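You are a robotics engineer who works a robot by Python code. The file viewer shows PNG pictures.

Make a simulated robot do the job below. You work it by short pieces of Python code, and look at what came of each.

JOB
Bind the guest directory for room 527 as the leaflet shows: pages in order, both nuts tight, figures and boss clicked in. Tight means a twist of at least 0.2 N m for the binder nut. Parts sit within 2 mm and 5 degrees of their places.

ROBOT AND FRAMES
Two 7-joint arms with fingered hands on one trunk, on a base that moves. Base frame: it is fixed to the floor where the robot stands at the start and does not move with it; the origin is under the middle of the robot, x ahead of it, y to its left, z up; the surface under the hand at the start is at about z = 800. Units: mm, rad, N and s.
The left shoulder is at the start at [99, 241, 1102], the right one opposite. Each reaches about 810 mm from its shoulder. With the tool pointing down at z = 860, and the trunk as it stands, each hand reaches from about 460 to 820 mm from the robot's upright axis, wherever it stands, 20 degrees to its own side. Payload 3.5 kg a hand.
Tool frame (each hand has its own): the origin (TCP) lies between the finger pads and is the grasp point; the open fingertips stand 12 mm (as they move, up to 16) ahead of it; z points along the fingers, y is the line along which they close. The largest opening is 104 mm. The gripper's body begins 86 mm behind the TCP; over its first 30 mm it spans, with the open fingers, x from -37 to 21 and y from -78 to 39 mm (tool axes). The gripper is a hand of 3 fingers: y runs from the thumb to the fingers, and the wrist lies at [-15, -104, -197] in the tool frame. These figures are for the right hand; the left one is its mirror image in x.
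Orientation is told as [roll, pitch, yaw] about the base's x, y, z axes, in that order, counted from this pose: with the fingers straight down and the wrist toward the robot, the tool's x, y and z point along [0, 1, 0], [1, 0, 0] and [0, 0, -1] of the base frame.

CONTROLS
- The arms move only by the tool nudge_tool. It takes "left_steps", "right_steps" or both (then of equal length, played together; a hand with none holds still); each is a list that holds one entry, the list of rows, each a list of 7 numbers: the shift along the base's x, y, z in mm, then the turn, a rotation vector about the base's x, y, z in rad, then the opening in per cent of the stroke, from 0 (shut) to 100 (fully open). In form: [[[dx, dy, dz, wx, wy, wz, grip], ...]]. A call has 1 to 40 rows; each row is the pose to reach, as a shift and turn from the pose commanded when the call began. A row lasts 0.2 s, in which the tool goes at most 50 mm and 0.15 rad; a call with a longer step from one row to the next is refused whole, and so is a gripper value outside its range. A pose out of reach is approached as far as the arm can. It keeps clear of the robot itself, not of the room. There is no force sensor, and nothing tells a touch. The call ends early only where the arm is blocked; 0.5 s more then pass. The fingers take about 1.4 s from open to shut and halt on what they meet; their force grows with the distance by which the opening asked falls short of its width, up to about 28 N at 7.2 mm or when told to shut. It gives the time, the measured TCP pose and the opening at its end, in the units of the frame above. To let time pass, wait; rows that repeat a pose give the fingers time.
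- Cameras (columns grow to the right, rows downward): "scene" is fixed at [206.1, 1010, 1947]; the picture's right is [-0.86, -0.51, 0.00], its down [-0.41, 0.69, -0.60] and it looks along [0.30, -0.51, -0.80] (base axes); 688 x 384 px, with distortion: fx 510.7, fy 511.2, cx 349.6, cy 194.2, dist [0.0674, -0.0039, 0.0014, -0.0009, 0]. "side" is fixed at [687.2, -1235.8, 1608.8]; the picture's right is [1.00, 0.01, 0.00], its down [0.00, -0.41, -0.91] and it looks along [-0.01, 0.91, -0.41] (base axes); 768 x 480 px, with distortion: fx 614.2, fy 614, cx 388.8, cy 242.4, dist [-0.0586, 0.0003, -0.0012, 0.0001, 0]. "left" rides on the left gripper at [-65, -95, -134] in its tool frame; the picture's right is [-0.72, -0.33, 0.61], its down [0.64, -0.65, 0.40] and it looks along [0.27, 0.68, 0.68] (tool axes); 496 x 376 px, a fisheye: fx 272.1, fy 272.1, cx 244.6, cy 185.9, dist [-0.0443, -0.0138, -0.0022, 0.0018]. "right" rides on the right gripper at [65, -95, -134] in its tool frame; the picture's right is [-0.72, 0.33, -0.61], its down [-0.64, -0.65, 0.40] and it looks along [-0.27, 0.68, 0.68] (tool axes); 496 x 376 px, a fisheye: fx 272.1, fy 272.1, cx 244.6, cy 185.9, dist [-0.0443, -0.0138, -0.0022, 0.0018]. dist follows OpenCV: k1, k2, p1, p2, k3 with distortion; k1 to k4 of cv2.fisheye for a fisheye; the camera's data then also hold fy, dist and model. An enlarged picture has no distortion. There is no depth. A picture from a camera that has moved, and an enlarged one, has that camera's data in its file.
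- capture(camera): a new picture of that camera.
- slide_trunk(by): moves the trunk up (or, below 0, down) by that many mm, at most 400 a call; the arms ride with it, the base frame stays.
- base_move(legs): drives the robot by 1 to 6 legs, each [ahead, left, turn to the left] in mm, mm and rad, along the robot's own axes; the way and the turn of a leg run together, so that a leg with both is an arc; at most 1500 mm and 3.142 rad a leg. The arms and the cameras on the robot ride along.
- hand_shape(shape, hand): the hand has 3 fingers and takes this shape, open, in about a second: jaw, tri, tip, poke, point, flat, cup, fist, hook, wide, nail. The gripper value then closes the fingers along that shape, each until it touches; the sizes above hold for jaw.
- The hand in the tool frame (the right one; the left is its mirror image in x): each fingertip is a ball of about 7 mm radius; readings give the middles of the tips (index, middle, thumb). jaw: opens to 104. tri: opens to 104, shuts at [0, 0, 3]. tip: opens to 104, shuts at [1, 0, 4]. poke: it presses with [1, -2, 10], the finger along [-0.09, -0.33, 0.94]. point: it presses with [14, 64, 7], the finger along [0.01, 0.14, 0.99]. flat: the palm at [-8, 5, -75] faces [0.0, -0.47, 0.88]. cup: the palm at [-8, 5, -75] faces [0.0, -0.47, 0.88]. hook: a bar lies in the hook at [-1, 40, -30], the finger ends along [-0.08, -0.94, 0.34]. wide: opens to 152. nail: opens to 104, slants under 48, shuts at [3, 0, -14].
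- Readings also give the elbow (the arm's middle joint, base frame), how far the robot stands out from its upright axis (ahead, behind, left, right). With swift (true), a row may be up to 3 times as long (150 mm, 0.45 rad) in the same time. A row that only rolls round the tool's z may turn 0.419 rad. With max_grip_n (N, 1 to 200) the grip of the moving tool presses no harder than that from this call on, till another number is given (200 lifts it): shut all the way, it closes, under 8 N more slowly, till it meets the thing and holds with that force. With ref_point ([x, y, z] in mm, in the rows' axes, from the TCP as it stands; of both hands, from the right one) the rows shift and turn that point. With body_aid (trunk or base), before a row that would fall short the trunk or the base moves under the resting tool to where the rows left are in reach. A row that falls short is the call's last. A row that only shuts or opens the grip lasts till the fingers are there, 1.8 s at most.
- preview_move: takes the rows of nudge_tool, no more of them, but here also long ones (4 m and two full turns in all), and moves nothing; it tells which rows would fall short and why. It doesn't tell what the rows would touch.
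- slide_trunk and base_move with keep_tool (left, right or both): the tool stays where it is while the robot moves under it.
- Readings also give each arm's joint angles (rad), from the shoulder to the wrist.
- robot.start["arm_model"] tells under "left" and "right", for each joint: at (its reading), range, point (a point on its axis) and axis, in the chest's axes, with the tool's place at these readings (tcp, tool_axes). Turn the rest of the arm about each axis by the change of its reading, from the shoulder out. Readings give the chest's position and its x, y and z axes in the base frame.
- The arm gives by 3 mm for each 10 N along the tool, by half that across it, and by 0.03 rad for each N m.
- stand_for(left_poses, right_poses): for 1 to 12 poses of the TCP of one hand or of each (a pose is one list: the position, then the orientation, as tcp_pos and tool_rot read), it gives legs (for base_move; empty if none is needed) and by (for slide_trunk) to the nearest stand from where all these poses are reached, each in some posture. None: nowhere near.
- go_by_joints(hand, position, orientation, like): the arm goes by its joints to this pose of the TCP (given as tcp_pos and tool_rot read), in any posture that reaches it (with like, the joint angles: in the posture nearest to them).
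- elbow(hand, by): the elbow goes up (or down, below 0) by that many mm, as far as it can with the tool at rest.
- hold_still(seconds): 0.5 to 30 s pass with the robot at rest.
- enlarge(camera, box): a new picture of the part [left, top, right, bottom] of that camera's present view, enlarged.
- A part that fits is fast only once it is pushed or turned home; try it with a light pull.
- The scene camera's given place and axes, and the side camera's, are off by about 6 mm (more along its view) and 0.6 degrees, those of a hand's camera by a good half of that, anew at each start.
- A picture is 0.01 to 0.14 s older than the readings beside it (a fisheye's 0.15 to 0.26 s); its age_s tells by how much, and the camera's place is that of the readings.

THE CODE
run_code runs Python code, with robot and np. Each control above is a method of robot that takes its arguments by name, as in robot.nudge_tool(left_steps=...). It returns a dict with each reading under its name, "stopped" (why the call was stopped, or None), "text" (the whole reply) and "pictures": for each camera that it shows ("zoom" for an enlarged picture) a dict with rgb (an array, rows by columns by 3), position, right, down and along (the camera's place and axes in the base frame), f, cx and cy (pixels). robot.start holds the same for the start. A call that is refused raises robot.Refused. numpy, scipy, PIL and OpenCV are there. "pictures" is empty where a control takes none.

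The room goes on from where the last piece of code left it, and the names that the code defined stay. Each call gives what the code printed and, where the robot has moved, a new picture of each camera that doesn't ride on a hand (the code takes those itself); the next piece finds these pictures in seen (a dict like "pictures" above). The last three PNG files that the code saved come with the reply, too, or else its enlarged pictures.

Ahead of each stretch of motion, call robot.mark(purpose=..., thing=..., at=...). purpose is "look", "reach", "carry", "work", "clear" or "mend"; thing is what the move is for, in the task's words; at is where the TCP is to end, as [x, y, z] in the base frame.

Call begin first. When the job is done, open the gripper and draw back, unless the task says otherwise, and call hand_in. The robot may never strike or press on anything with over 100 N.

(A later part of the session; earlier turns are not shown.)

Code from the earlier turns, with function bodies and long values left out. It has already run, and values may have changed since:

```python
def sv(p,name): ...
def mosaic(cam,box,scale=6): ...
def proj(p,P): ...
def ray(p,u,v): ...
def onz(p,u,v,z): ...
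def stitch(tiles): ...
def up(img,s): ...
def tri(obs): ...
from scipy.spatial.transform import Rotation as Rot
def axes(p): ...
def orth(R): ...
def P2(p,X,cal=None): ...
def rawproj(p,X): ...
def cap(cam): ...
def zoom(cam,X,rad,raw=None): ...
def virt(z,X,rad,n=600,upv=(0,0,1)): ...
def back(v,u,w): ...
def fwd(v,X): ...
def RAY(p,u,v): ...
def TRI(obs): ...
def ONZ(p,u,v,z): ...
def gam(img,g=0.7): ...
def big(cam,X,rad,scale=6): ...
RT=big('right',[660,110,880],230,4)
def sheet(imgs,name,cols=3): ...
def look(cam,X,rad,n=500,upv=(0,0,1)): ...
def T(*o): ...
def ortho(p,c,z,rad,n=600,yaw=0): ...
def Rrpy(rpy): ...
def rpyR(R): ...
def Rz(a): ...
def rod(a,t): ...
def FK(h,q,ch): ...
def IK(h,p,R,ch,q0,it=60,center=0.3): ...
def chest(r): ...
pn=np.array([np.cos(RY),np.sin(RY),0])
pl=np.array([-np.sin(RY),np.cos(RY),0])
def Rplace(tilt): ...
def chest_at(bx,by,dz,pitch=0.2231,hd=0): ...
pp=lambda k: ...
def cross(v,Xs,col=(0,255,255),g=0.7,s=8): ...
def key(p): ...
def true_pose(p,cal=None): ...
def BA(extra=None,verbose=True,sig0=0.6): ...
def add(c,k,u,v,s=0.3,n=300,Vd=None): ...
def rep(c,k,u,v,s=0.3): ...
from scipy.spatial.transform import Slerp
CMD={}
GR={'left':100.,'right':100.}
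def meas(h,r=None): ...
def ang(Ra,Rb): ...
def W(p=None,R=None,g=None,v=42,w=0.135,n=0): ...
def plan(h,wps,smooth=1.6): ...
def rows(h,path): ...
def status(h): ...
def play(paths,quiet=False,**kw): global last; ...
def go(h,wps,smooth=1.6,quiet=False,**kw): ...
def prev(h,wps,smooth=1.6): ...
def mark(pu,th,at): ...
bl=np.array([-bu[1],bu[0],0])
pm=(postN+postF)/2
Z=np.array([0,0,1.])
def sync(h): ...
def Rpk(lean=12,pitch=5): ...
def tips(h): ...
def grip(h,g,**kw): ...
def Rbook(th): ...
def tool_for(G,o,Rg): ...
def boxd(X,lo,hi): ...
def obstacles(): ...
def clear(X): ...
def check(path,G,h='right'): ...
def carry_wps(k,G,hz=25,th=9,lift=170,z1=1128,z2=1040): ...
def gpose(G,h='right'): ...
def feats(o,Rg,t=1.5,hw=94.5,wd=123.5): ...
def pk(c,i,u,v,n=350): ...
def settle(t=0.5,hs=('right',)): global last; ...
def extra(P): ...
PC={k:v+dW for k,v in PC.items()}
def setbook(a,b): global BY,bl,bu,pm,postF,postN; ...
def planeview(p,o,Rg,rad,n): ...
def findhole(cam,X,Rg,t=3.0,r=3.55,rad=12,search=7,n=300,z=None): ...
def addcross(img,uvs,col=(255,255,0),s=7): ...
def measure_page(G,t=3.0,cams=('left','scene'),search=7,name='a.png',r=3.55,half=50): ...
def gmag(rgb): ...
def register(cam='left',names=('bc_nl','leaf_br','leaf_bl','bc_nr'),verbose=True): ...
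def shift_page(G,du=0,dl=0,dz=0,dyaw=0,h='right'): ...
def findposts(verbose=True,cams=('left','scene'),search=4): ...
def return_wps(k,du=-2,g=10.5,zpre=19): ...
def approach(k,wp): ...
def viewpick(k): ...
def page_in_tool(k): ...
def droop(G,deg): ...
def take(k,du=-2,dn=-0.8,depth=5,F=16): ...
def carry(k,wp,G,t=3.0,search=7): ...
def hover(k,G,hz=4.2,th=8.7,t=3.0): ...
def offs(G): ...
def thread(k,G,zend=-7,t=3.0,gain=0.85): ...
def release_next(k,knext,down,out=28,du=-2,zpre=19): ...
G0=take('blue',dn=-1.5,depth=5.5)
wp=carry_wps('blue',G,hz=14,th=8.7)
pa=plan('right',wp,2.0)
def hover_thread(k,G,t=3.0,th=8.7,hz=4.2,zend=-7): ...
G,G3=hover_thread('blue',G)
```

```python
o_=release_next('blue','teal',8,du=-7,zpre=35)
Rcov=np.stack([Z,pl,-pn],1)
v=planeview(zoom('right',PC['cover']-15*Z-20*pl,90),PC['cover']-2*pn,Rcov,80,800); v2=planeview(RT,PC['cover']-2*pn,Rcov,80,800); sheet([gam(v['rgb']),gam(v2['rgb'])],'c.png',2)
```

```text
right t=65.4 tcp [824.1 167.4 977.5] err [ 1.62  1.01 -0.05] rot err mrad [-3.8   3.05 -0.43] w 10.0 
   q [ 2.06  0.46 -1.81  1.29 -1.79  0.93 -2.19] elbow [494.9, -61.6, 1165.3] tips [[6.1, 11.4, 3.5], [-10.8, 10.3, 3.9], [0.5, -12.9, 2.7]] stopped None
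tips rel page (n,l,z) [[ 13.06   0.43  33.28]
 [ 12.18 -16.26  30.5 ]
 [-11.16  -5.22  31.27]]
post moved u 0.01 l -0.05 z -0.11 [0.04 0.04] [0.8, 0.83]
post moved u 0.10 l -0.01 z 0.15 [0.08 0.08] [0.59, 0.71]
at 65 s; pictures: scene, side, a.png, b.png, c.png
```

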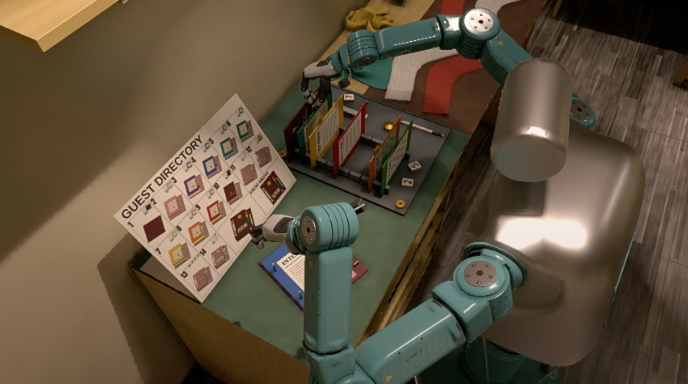

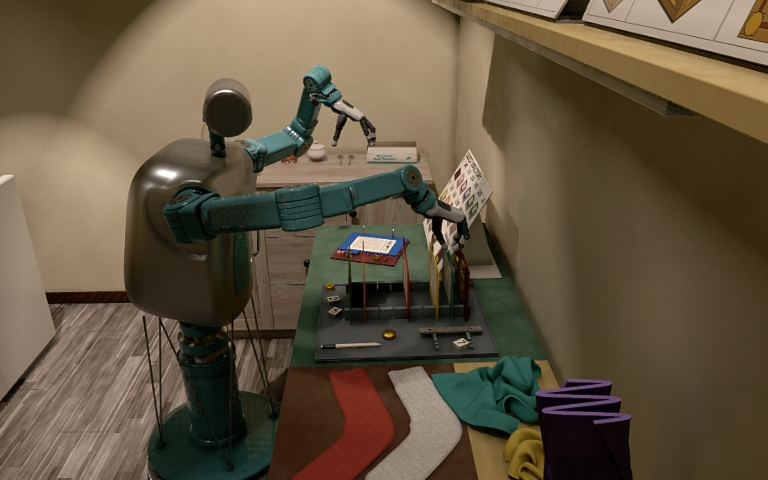

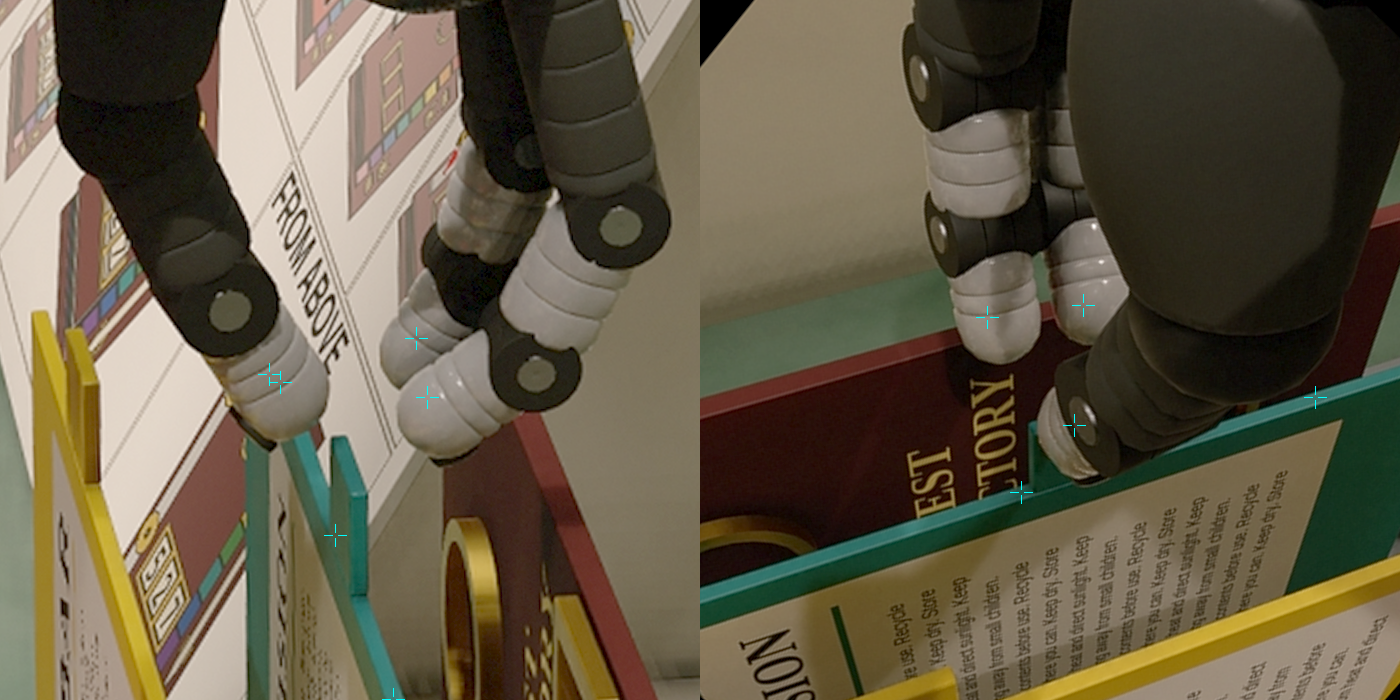

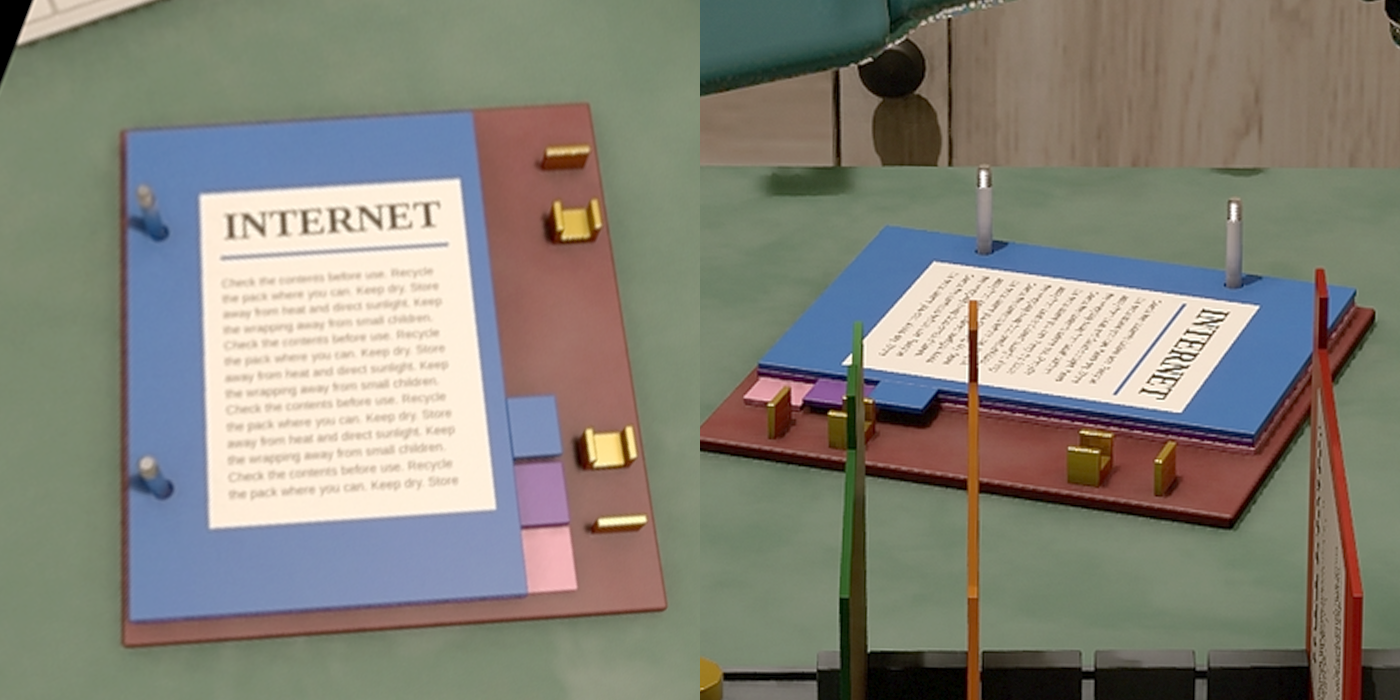

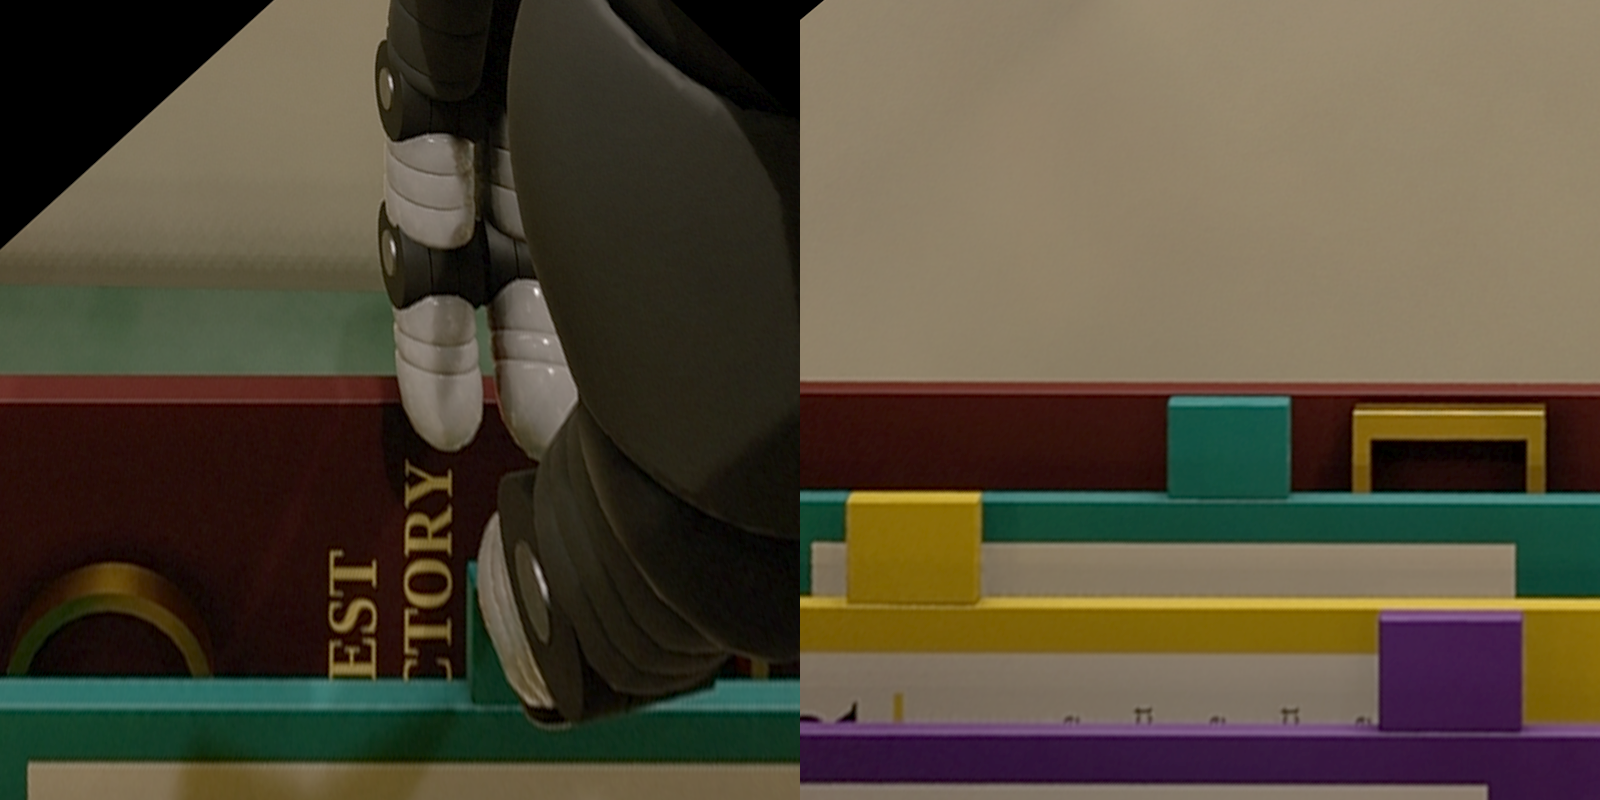

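```python
G0=take('teal',du=-6,dn=-2.0,depth=3); G=droop(G0,6.3)
wp=carry_wps('teal',G,hz=14,th=8.7,lift=166,z1=1126); pa=plan('right',wp,2.0); check(pa,G0); prev('right',wp,2.0)
t=meas('right')[0]; sheet([gam(look('side',t,55,600)['rgb']),gam(look('scene',t,55,600)['rgb'])],'a.png',2)
```

```text
right t=68.2 tcp [819.7 165.  939.9] err [-0.93 -2.28  0.35] rot err mrad [3.22 2.46 0.17] w 1.2 
   q [ 2.02  0.47 -1.86  1.34 -1.86  0.86 -2.1 ] elbow [493.4, -66.1, 1152.5] tips [[6.3, 6.6, 2.2], [-9.4, 6.0, 4.2], [-0.1, -7.1, 2.1]] stopped None
tips rel page (n,l,z) [[  3.63  -1.68  -3.36]
 [  3.39 -16.93  -7.62]
 [ -9.95  -8.02  -5.34]]
page        0    0   20   29   30   21   18   31   24   53   48   68   89  106  119  128  144  161  176  188  187  188  190  192  193
hand       10   25   47   75  111  133  141  149  152  155  157  144  130  122  119  125  132  124  110  102  108  108  101  103  102
forearm   187  202  230  259  283  298  307  312  317  319  316  306  296  285  273  261  249  234  212  187  160  134  109   93   88
zmin      812  827  857  897  939  964  971  971  973  974  970  963  958  954  952  952  953  950  941  927  914  901  888  879  875
xmax        0    0    0    0    0    0  788  773  755  740  733  732  730  728  726  722  717  713  710  711  716  721  725  728  729
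ikerr       0    0    0    0    0    0    0    0    0    0    0    0    0    0    0    0    0    0    0    0    0    0    0    0    0
marg       73   76   80   74   67   71   74   70   65   63   63   64   67   68   67   65   63   61   60   58   56   54   52   50   49
25 rows: every row is in reach
right fingertips at the last pose, as now bent (base frame): [[598.0, 485.0, 878.0], [584.0, 493.0, 877.0], [593.0, 488.0, 890.0]]
at 68 s; pictures: scene, side, a.png
```

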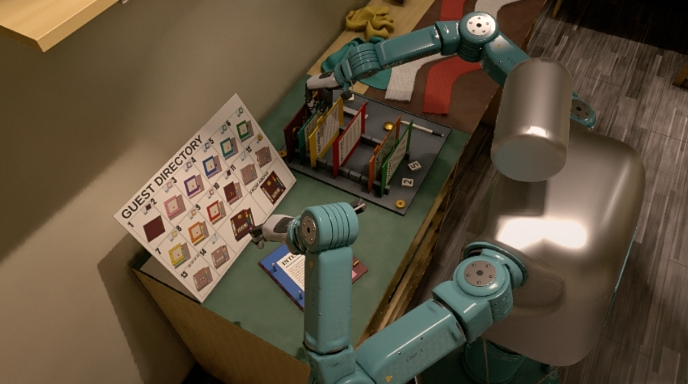

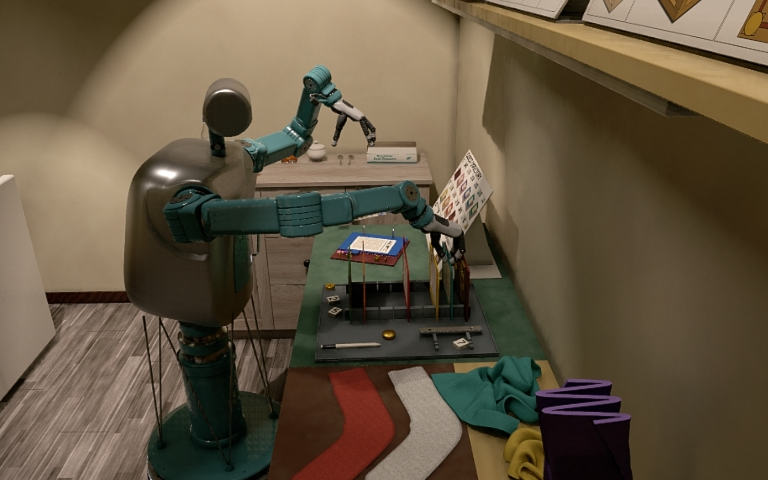

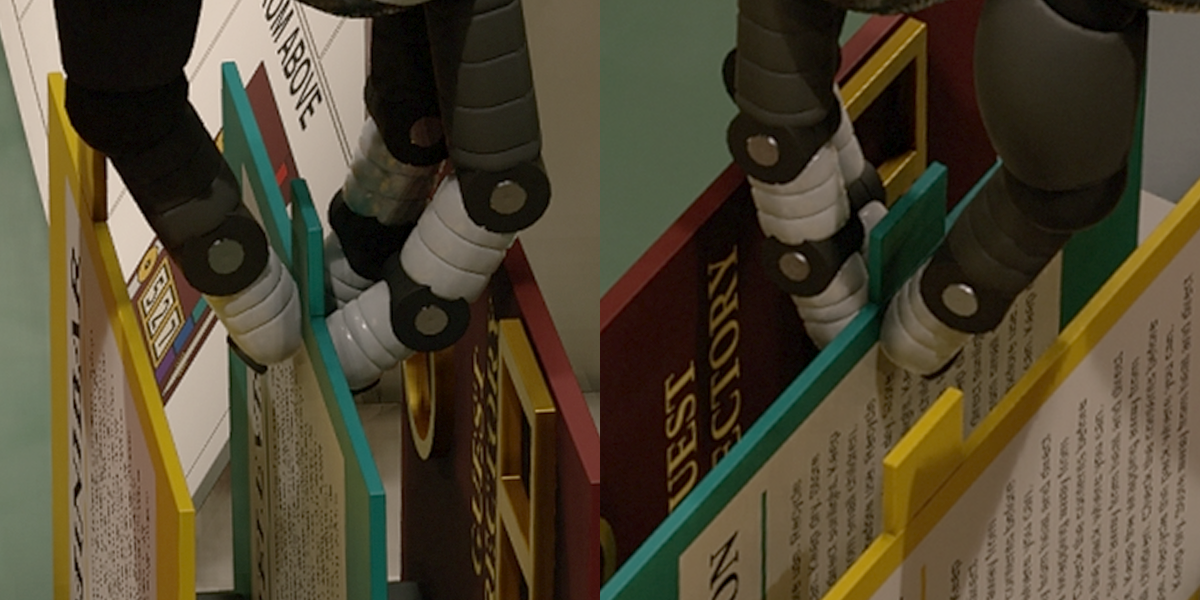

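```python
def recentre(G):
    piv=np.array([0,0.3,3.7]); n=G[1][:,2]; return G[0]+n*((piv-G[0])@n),G[1]
G=droop(recentre(G0),6.0); wp=carry_wps('teal',G,hz=15,th=8.7,lift=168,z1=1127)
G=carry('teal',wp,G,search=8); print(G)
```

```text
right t=74.2 tcp [592.6 486.3 882.7] err [ 1.1   1.55 -0.02] rot err mrad [ 0.5   0.55 -0.22] w 1.3 
   q [ 1.74  0.06 -1.82  1.78 -2.32  0.75  0.93] elbow [516.3, 56.2, 1079.9] tips [[4.9, 6.1, 2.9], [-11.1, 5.3, 4.4], [-0.1, -7.1, 2.1]] stopped None
reg [-0.2  -0.22  0.13] [0.06 0.05 0.02] [('bc_nl', 0.96, 0.05), ('leaf_br', 0.97, 0.03), ('leaf_bl', 0.98, 0.04), ('bc_nr', 0.99, 0.02)]
holes dist 100.11 res/score [0.13 0.13 0.82 0.81 0.11 0.11 0.76 0.78] 
 off u -1.38 l 0.48 z 14.88 | yaw -0.11 roll -3.98 tilt 8.62  grip l -116.4 u -6.7
(array([-10.98,   2.93, 119.73]), array([[ 0.99, -0.15,  0.06],
       [ 0.07,  0.02, -1.  ],
       [ 0.15,  0.99,  0.03]]))
at 74 s; pictures: scene, side, a.png
```

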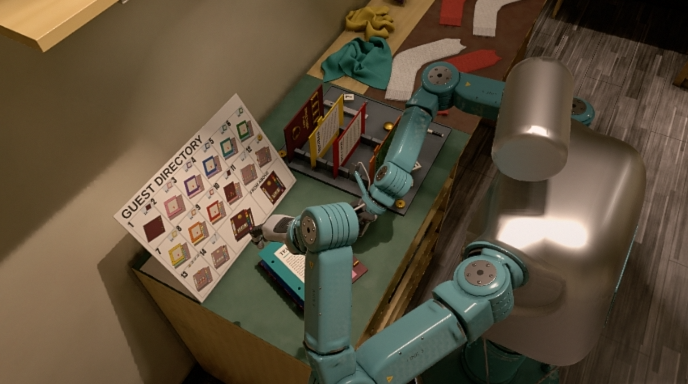

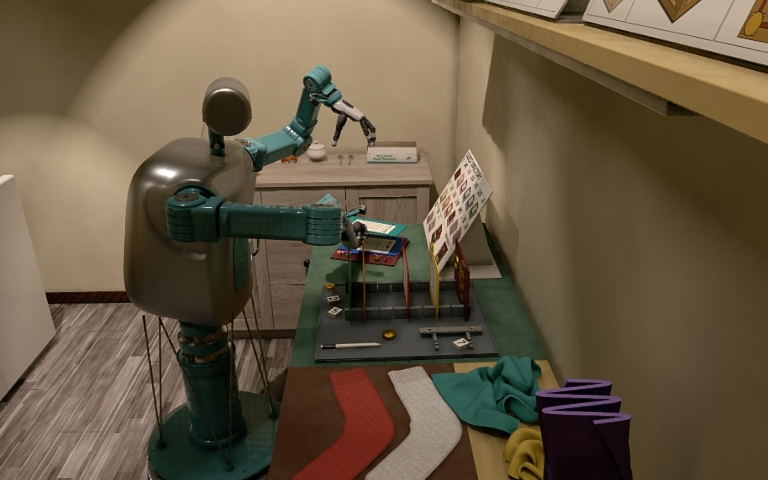

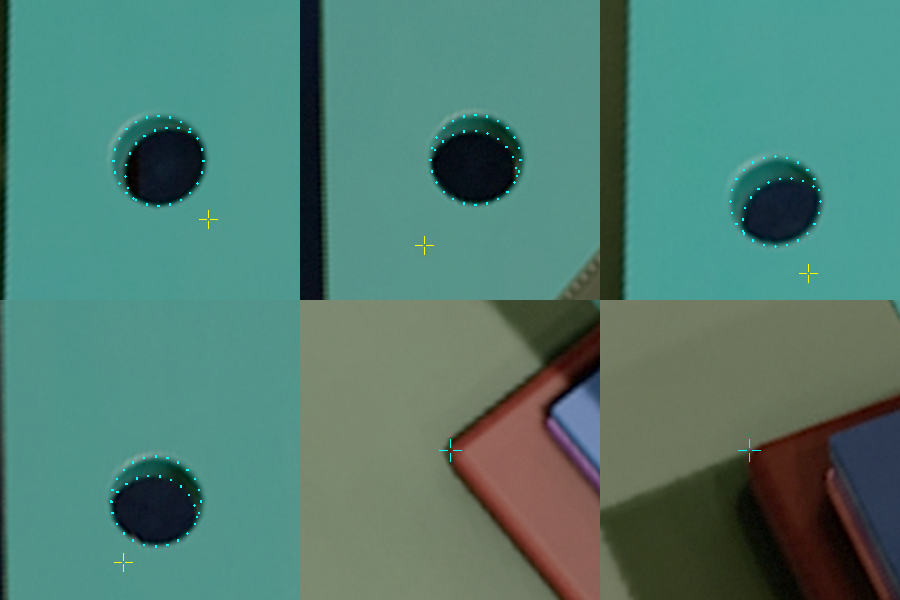

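```python
G,G3=hover_thread('teal',G)
```

```text
right t=76.0 tcp [593.2 484.9 873.1] err [ 0.41 -0.85  1.42] rot err mrad [ 1.19  3.26 -5.66] w 1.3 
   q [ 1.71  0.04 -1.84  1.78 -2.42  0.79  0.95] elbow [517.4, 60.6, 1071.1] tips [[4.9, 6.1, 2.9], [-11.1, 5.3, 4.4], [-0.1, -7.1, 2.1]] stopped None
holes dist 100.18 res/score [0.03 0.03 0.82 0.82 0.05 0.05 0.75 0.76] 
 off u 0.33 l 0.28 z 4.35 | yaw 0.09 roll -0.42 tilt 9.21  grip l -117.5 u -6.7
right t=77.7 tcp [591.2 484.7 859.4] err [-1.11 -0.96 -0.93] rot err mrad [ 0.15  3.38 -2.33] w 1.2 
   q [ 1.68  0.04 -1.85  1.77 -2.46  0.78  0.96] elbow [514.4, 60.1, 1057.6] tips [[4.9, 6.1, 2.9], [-11.0, 5.0, 2.9], [-0.1, -7.1, 2.1]] stopped None
holes dist 100.30 res/score [0.13 0.13 0.62 0.62 0.01 0.01 0.57 0.6 ] 
 off u -0.63 l -0.43 z -5.83 | yaw -0.13 roll -2.13 tilt 7.39  grip l -117.1 u -7.6
at 78 s; pictures: scene, side, a.png
```

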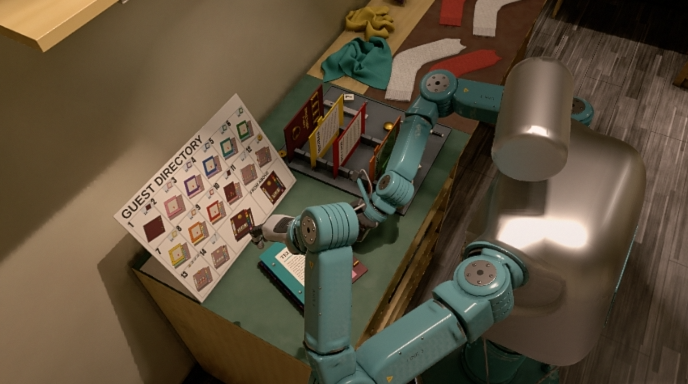

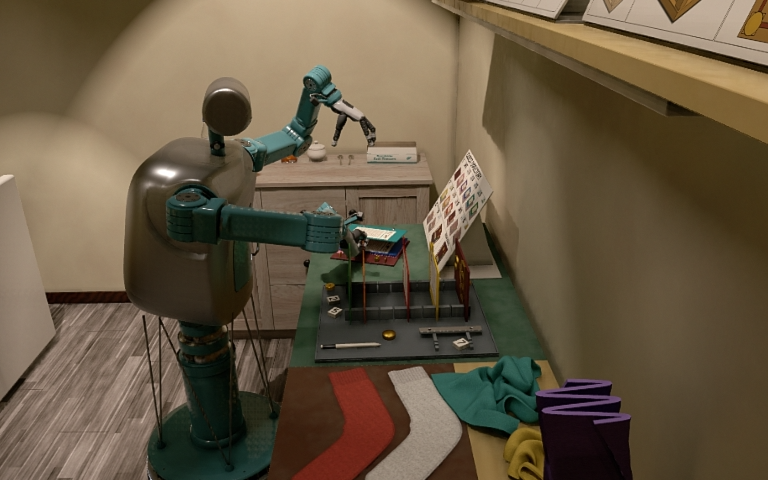

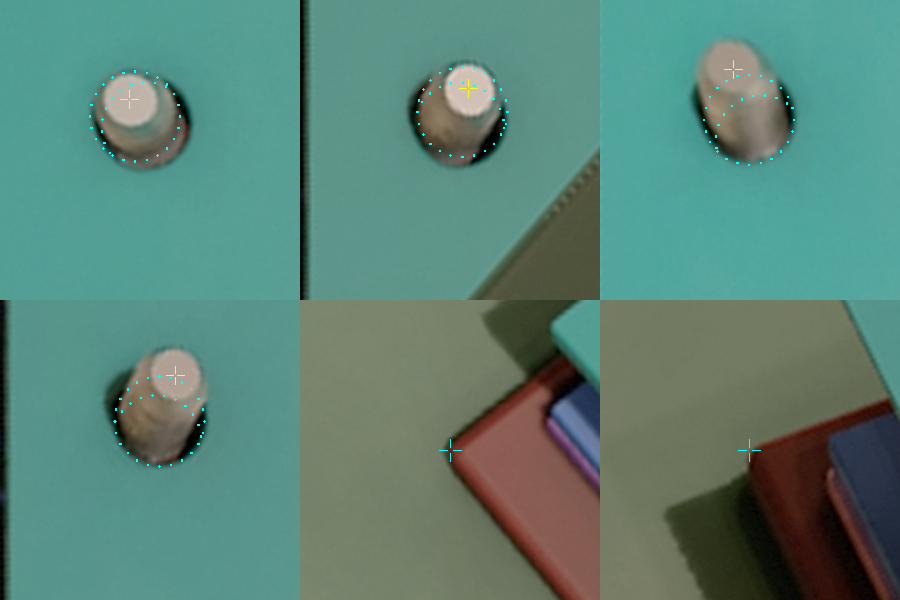

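```python
o_=release_next('teal','green',4,out=44,du=-1,zpre=35)
```

```text
right t=84.9 tcp [569.4 156.4 977.7] err [-1.16 -1.34  0.15] rot err mrad [ 3.4  -0.53  2.18] w 9.8 
   q [ 2.53  0.81 -2.09  2.46 -2.01  1.1  -1.38] elbow [392.5, -156.2, 1240.9] tips [[6.3, 11.0, 3.7], [-11.3, 10.9, 4.2], [0.2, -12.2, 2.4]] stopped None
tips rel page (n,l,z) [[  9.75   4.51  33.36]
 [  9.95 -12.84  30.36]
 [-13.38  -1.75  31.74]]
post moved u 0.02 l -0.05 z -0.10 [0.06 0.06] [0.79, 0.83]
post moved u 0.11 l -0.01 z 0.13 [0.1 0.1] [0.59, 0.71]
at 85 s; pictures: scene, side, a.png, b.png
```

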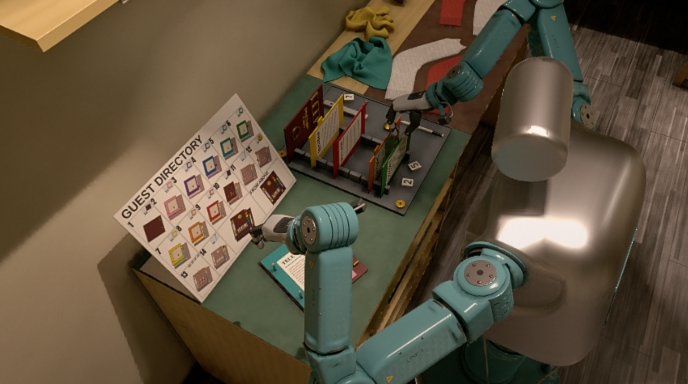

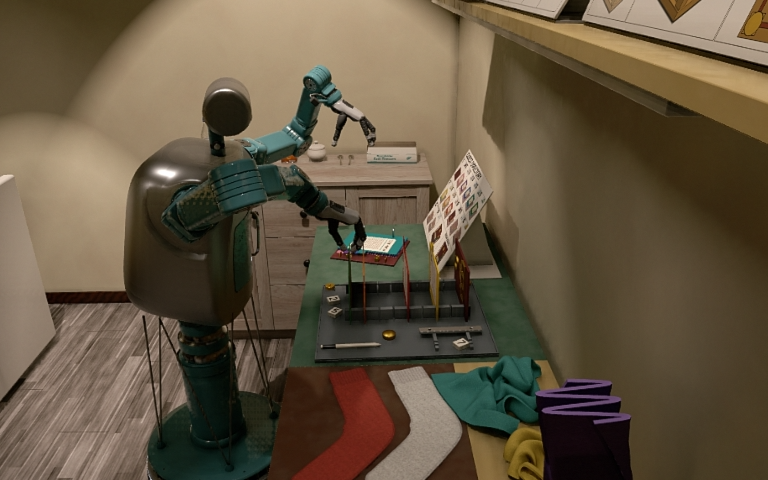

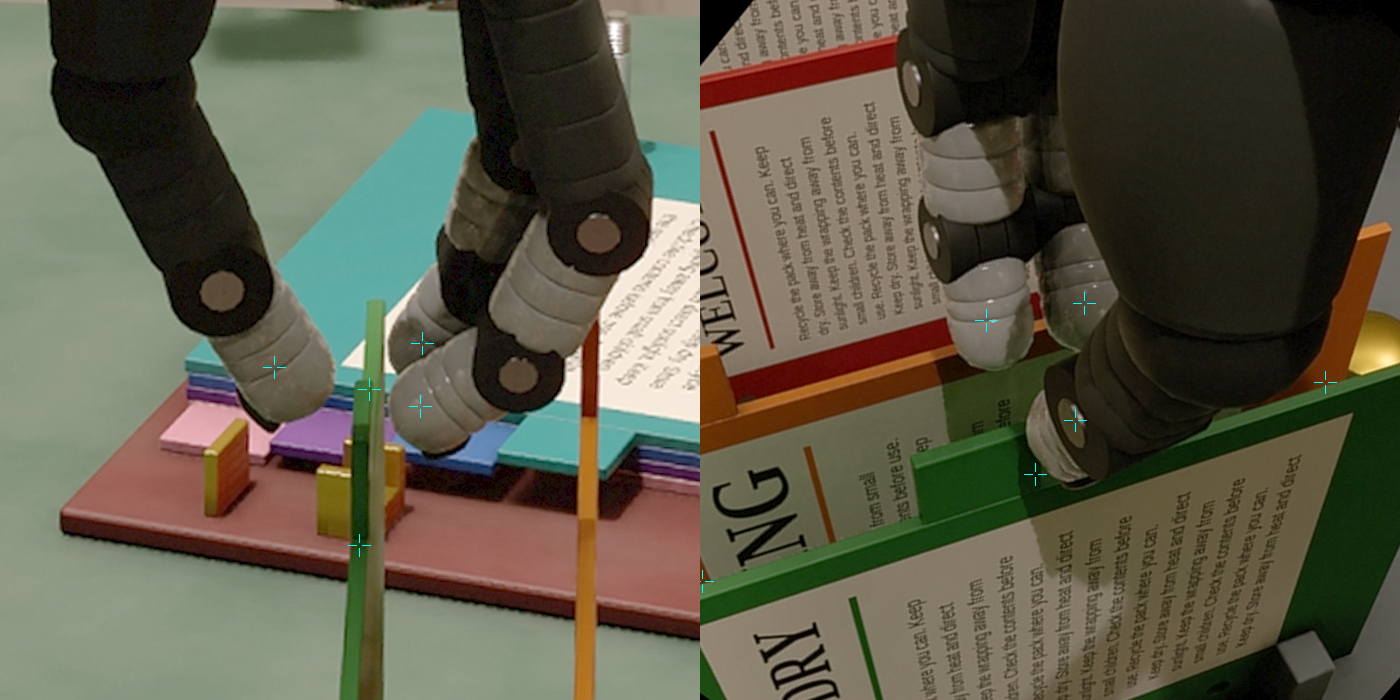

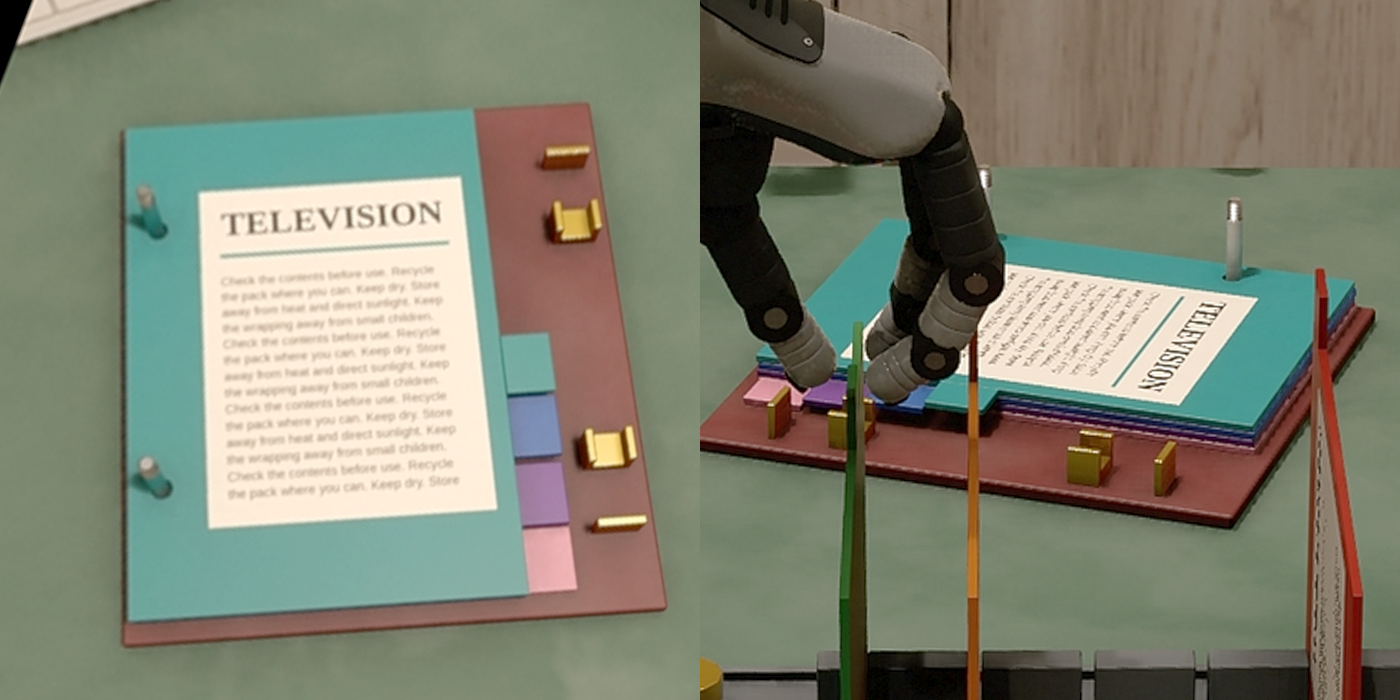

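```python
G0=take('green',du=-1,dn=-0.6,depth=5); G=droop(recentre(G0),6.0)
def carry_low(G,hz=15,th=8.7,lift=62,m1=(0.1,330,1020,0.15),m2=(0.7,440,975,0.65)):
    p,R=CMD['right']; ph,Rh=tool_for(G,pm+hz*Z,Rbook(th)); sl=Slerp([0,1],Rot.from_matrix([R,Rh]))
    return [W(p+30*Z,v=20),W(p+lift*Z,v=35)]+[W(np.array([p[0]+a*(ph[0]-p[0]),y,z]),sl(f).as_matrix()) for a,y,z,f in (m1,m2)]+[W(ph,Rh,v=32,w=0.12)]
wp=carry_low(G); check(plan('right',wp,2.0),G0); prev('right',wp,2.0)
```

```text
right t=87.5 tcp [569.9 158.1 937.4] err [-0.26  0.38 -0.15] rot err mrad [-3.44 -2.94  2.56] w 0.0 
   q [ 2.4   0.78 -2.13  2.48 -2.2   1.12 -1.27] elbow [414.8, -148.0, 1219.5] tips [[5.8, 6.5, 3.9], [-10.9, 6.0, 4.1], [-0.1, -7.9, 3.4]] stopped None
tips rel page (n,l,z) [[  5.9    5.69  -7.63]
 [  5.67 -10.83 -10.13]
 [ -8.4   -0.26  -9.23]]
page        0    0   14   29   31   34   37   48   62   72   82   95  112  131  150  167  181  190  198  196  195  193  193  193
hand       33   35   45   49   47   61   86   97   98   94   92   93   98  104  101  100  100  102  109  118  114  115  110  104
forearm   241  253  271  279  276  276  278  278  272  264  255  246  236  226  215  203  189  172  156  141  127  116  109  107
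zmin      812  827  851  866  869  871  873  871  866  862  860  859  861  865  870  875  876  875  875  875  875  875  875  875
xmax        0    0    0    0  575  581  588  596  607  618  629  640  650  659  668  675  680  685  690  700  710  720  726  728
ikerr       0    0    0    0    0    0    0    0    0    0    0    0    0    0    0    0    0    0    0    0    0    0    0    0
marg        4    5    7   12   20   30   40   49   53   57   60   61   59   58   56   55   54   54   53   53   52   51   50   49
24 rows: every row is in reach
right fingertips at the last pose, as now bent (base frame): [[607.0, 485.0, 876.0], [591.0, 492.0, 875.0], [601.0, 488.0, 889.0]]
at 88 s; pictures: scene, side
```

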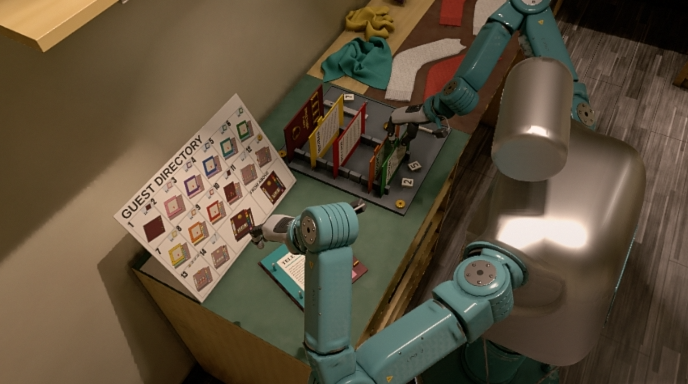

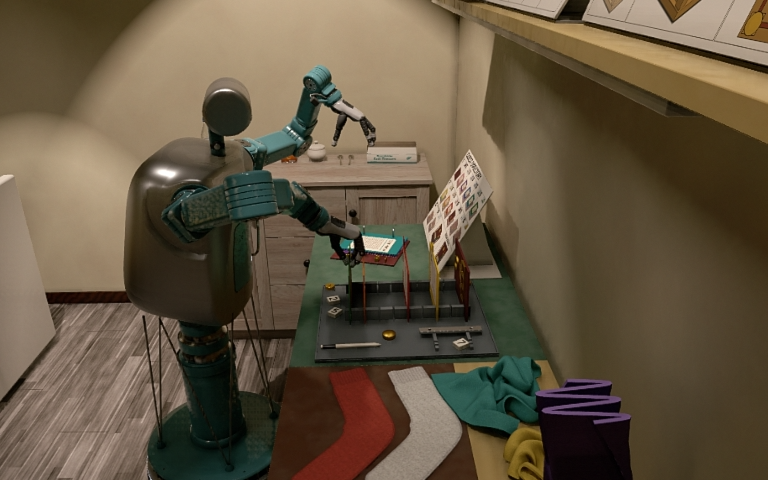

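```python
wp=carry_low(G,m1=(0.1,330,1028,0.15),m2=(0.7,440,985,0.65)); G=carry('green',wp,G,search=8); print(G)
```

```text
right t=93.3 tcp [600.1 486.6 880.8] err [ 0.59  1.58 -1.56] rot err mrad [3.8  4.7  0.51] w 0.0 
   q [ 1.71  0.07 -1.8   1.74 -2.28  0.74  0.85] elbow [518.6, 53.6, 1073.2] tips [[5.8, 6.5, 3.9], [-11.2, 4.8, 3.1], [1.1, -6.8, 2.2]] stopped None
reg [-0.19 -0.28  0.11] [ 0.05 -0.02  0.02] [('bc_nl', 0.96, 0.02), ('leaf_br', 0.97, 0.02), ('leaf_bl', 0.98, 0.02), ('bc_nr', 0.99, 0.01)]
holes dist 100.04 res/score [0.12 0.12 0.81 0.8  0.08 0.08 0.75 0.77] 
 off u -0.31 l 1.44 z 17.03 | yaw -0.24 roll -2.28 tilt 6.95  grip l -114.5 u 0.3
(array([-15.75,  -1.25, 117.1 ]), array([[ 0.99, -0.14,  0.04],
       [ 0.04, -0.01, -1.  ],
       [ 0.14,  0.99, -0.01]]))
at 93 s; pictures: scene, side, a.png
```

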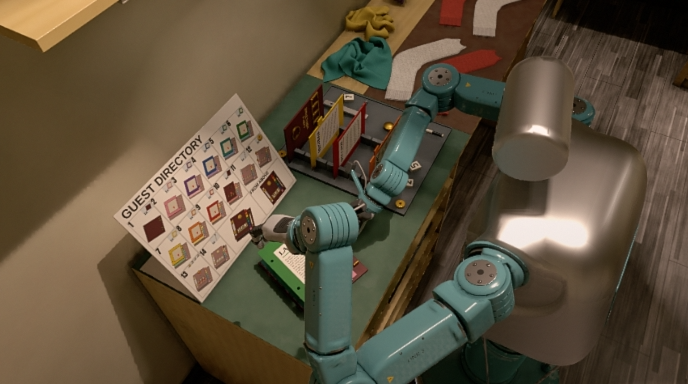

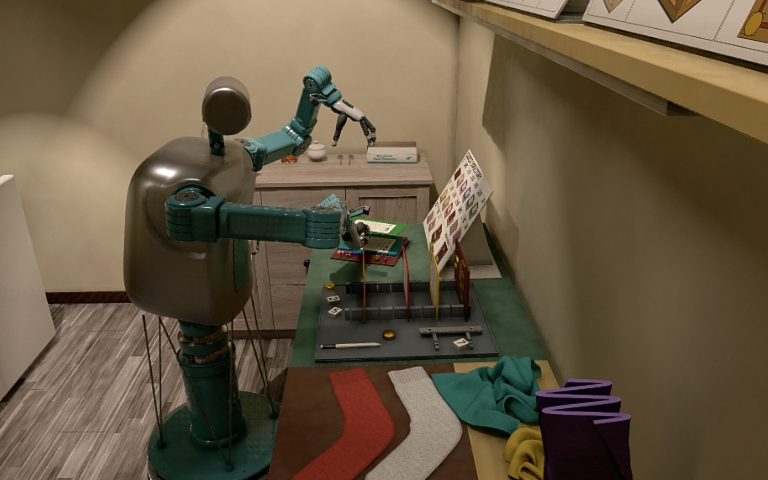

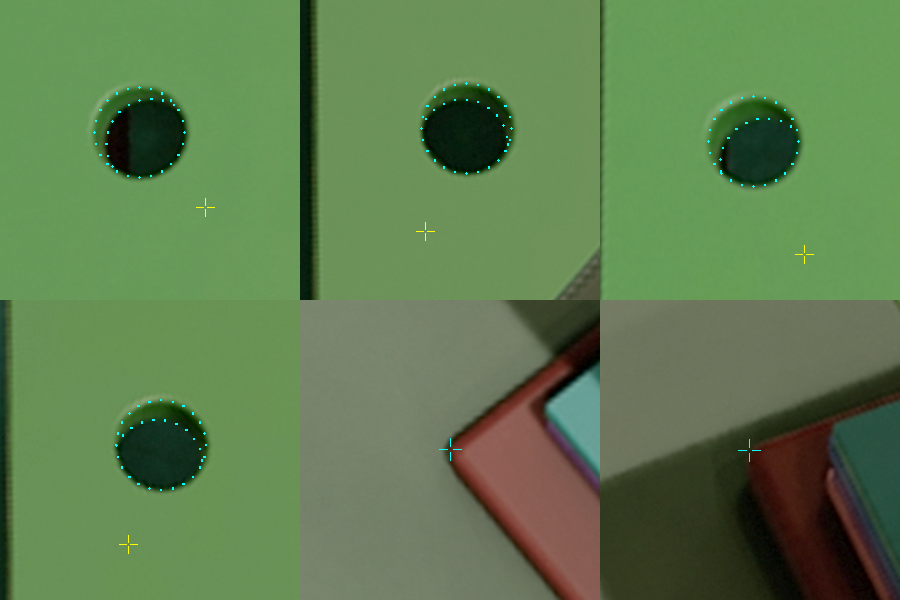

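```python
G,G3=hover_thread('green',G,th=9.2,zend=-8)
```

```text
right t=94.9 tcp [599.4 484.4 873.8] err [-0.71 -1.39  1.25] rot err mrad [ 1.19 -0.16 -1.27] w 0.0 
   q [ 1.75  0.04 -1.83  1.74 -2.28  0.77  0.86] elbow [519.3, 60.3, 1081.6] tips [[5.8, 6.5, 3.9], [-11.2, 4.8, 3.1], [1.1, -6.8, 2.2]] stopped None
holes dist 100.18 res/score [0.05 0.05 0.81 0.81 0.04 0.04 0.74 0.75] 
 off u 0.32 l -0.77 z 4.30 | yaw -0.16 roll -0.13 tilt 9.70  grip l -115.4 u -0.1
right t=97.0 tcp [599.7 484.4 862.3] err [-0.59 -2.02  2.05] rot err mrad [-1.79  0.22 -2.61] w 0.0 
   q [ 1.72  0.04 -1.84  1.72 -2.31  0.76  0.86] elbow [517.5, 62.0, 1066.9] tips [[5.8, 6.5, 3.9], [-11.2, 4.8, 3.1], [0.2, -7.1, 2.5]] stopped None
holes dist 101.86 res/score [0.05 0.05 0.66 0.56 0.23 0.23 0.54 0.57] 
 off u 0.49 l -0.13 z -7.58 | yaw -0.03 roll -2.74 tilt 9.81  grip l -116.0 u -1.1
at 97 s; pictures: scene, side, a.png
```

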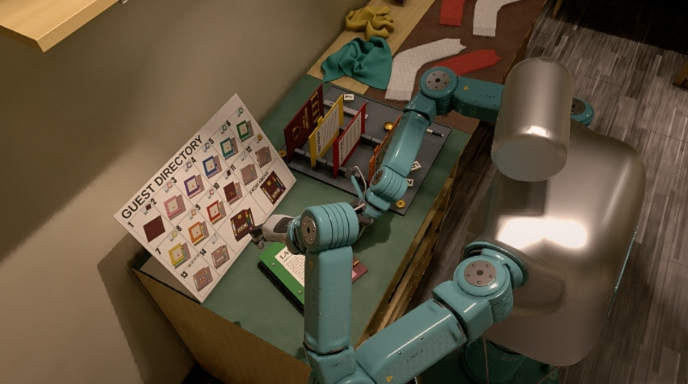

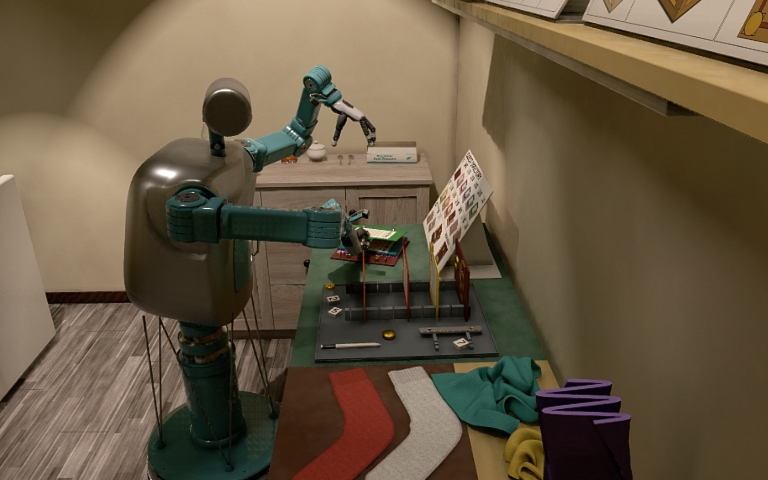

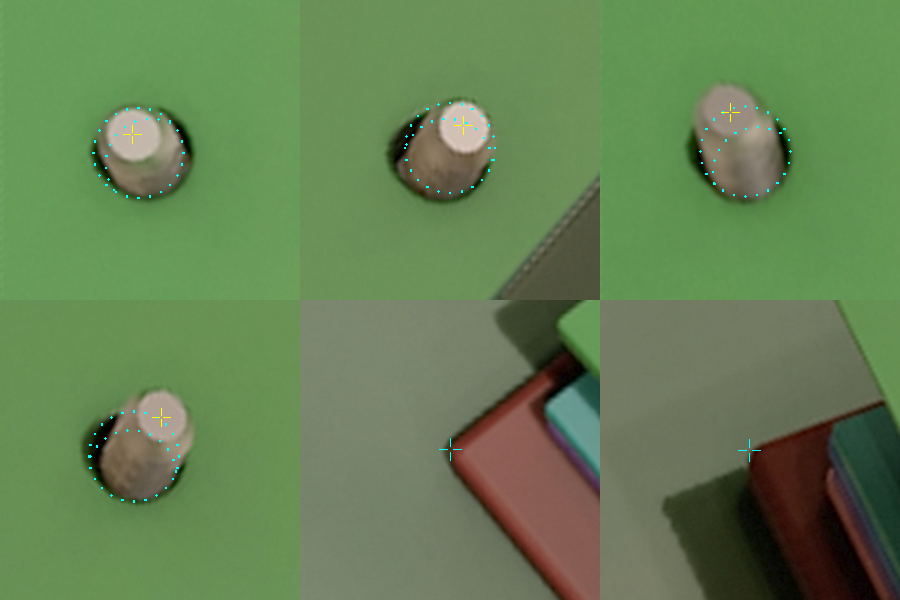

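```python
o_=release_next('green','yellow',3,out=44,du=-1,zpre=19)
```

```text
right t=104.4 tcp [785.5 168.7 963. ] err [-0.69 -1.59  1.45] rot err mrad [ 2.52 -2.59 -1.91] w 10.2 
   q [ 2.21  0.5  -2.04  1.53 -1.81  0.81 -1.96] elbow [474.8, -76.3, 1199.2] tips [[6.0, 10.8, 3.7], [-11.5, 11.9, 3.9], [0.4, -11.4, 3.1]] stopped None
tips rel page (n,l,z) [[ 10.04   3.9   18.62]
 [ 11.34 -13.4   16.05]
 [-12.07  -1.69  16.43]]
post moved u -0.02 l -0.05 z -0.04 [0.03 0.03] [0.8, 0.83]
post moved u 0.11 l -0.02 z 0.06 [0.06 0.06] [0.59, 0.72]
at 104 s; pictures: scene, side, a.png, b.png
```

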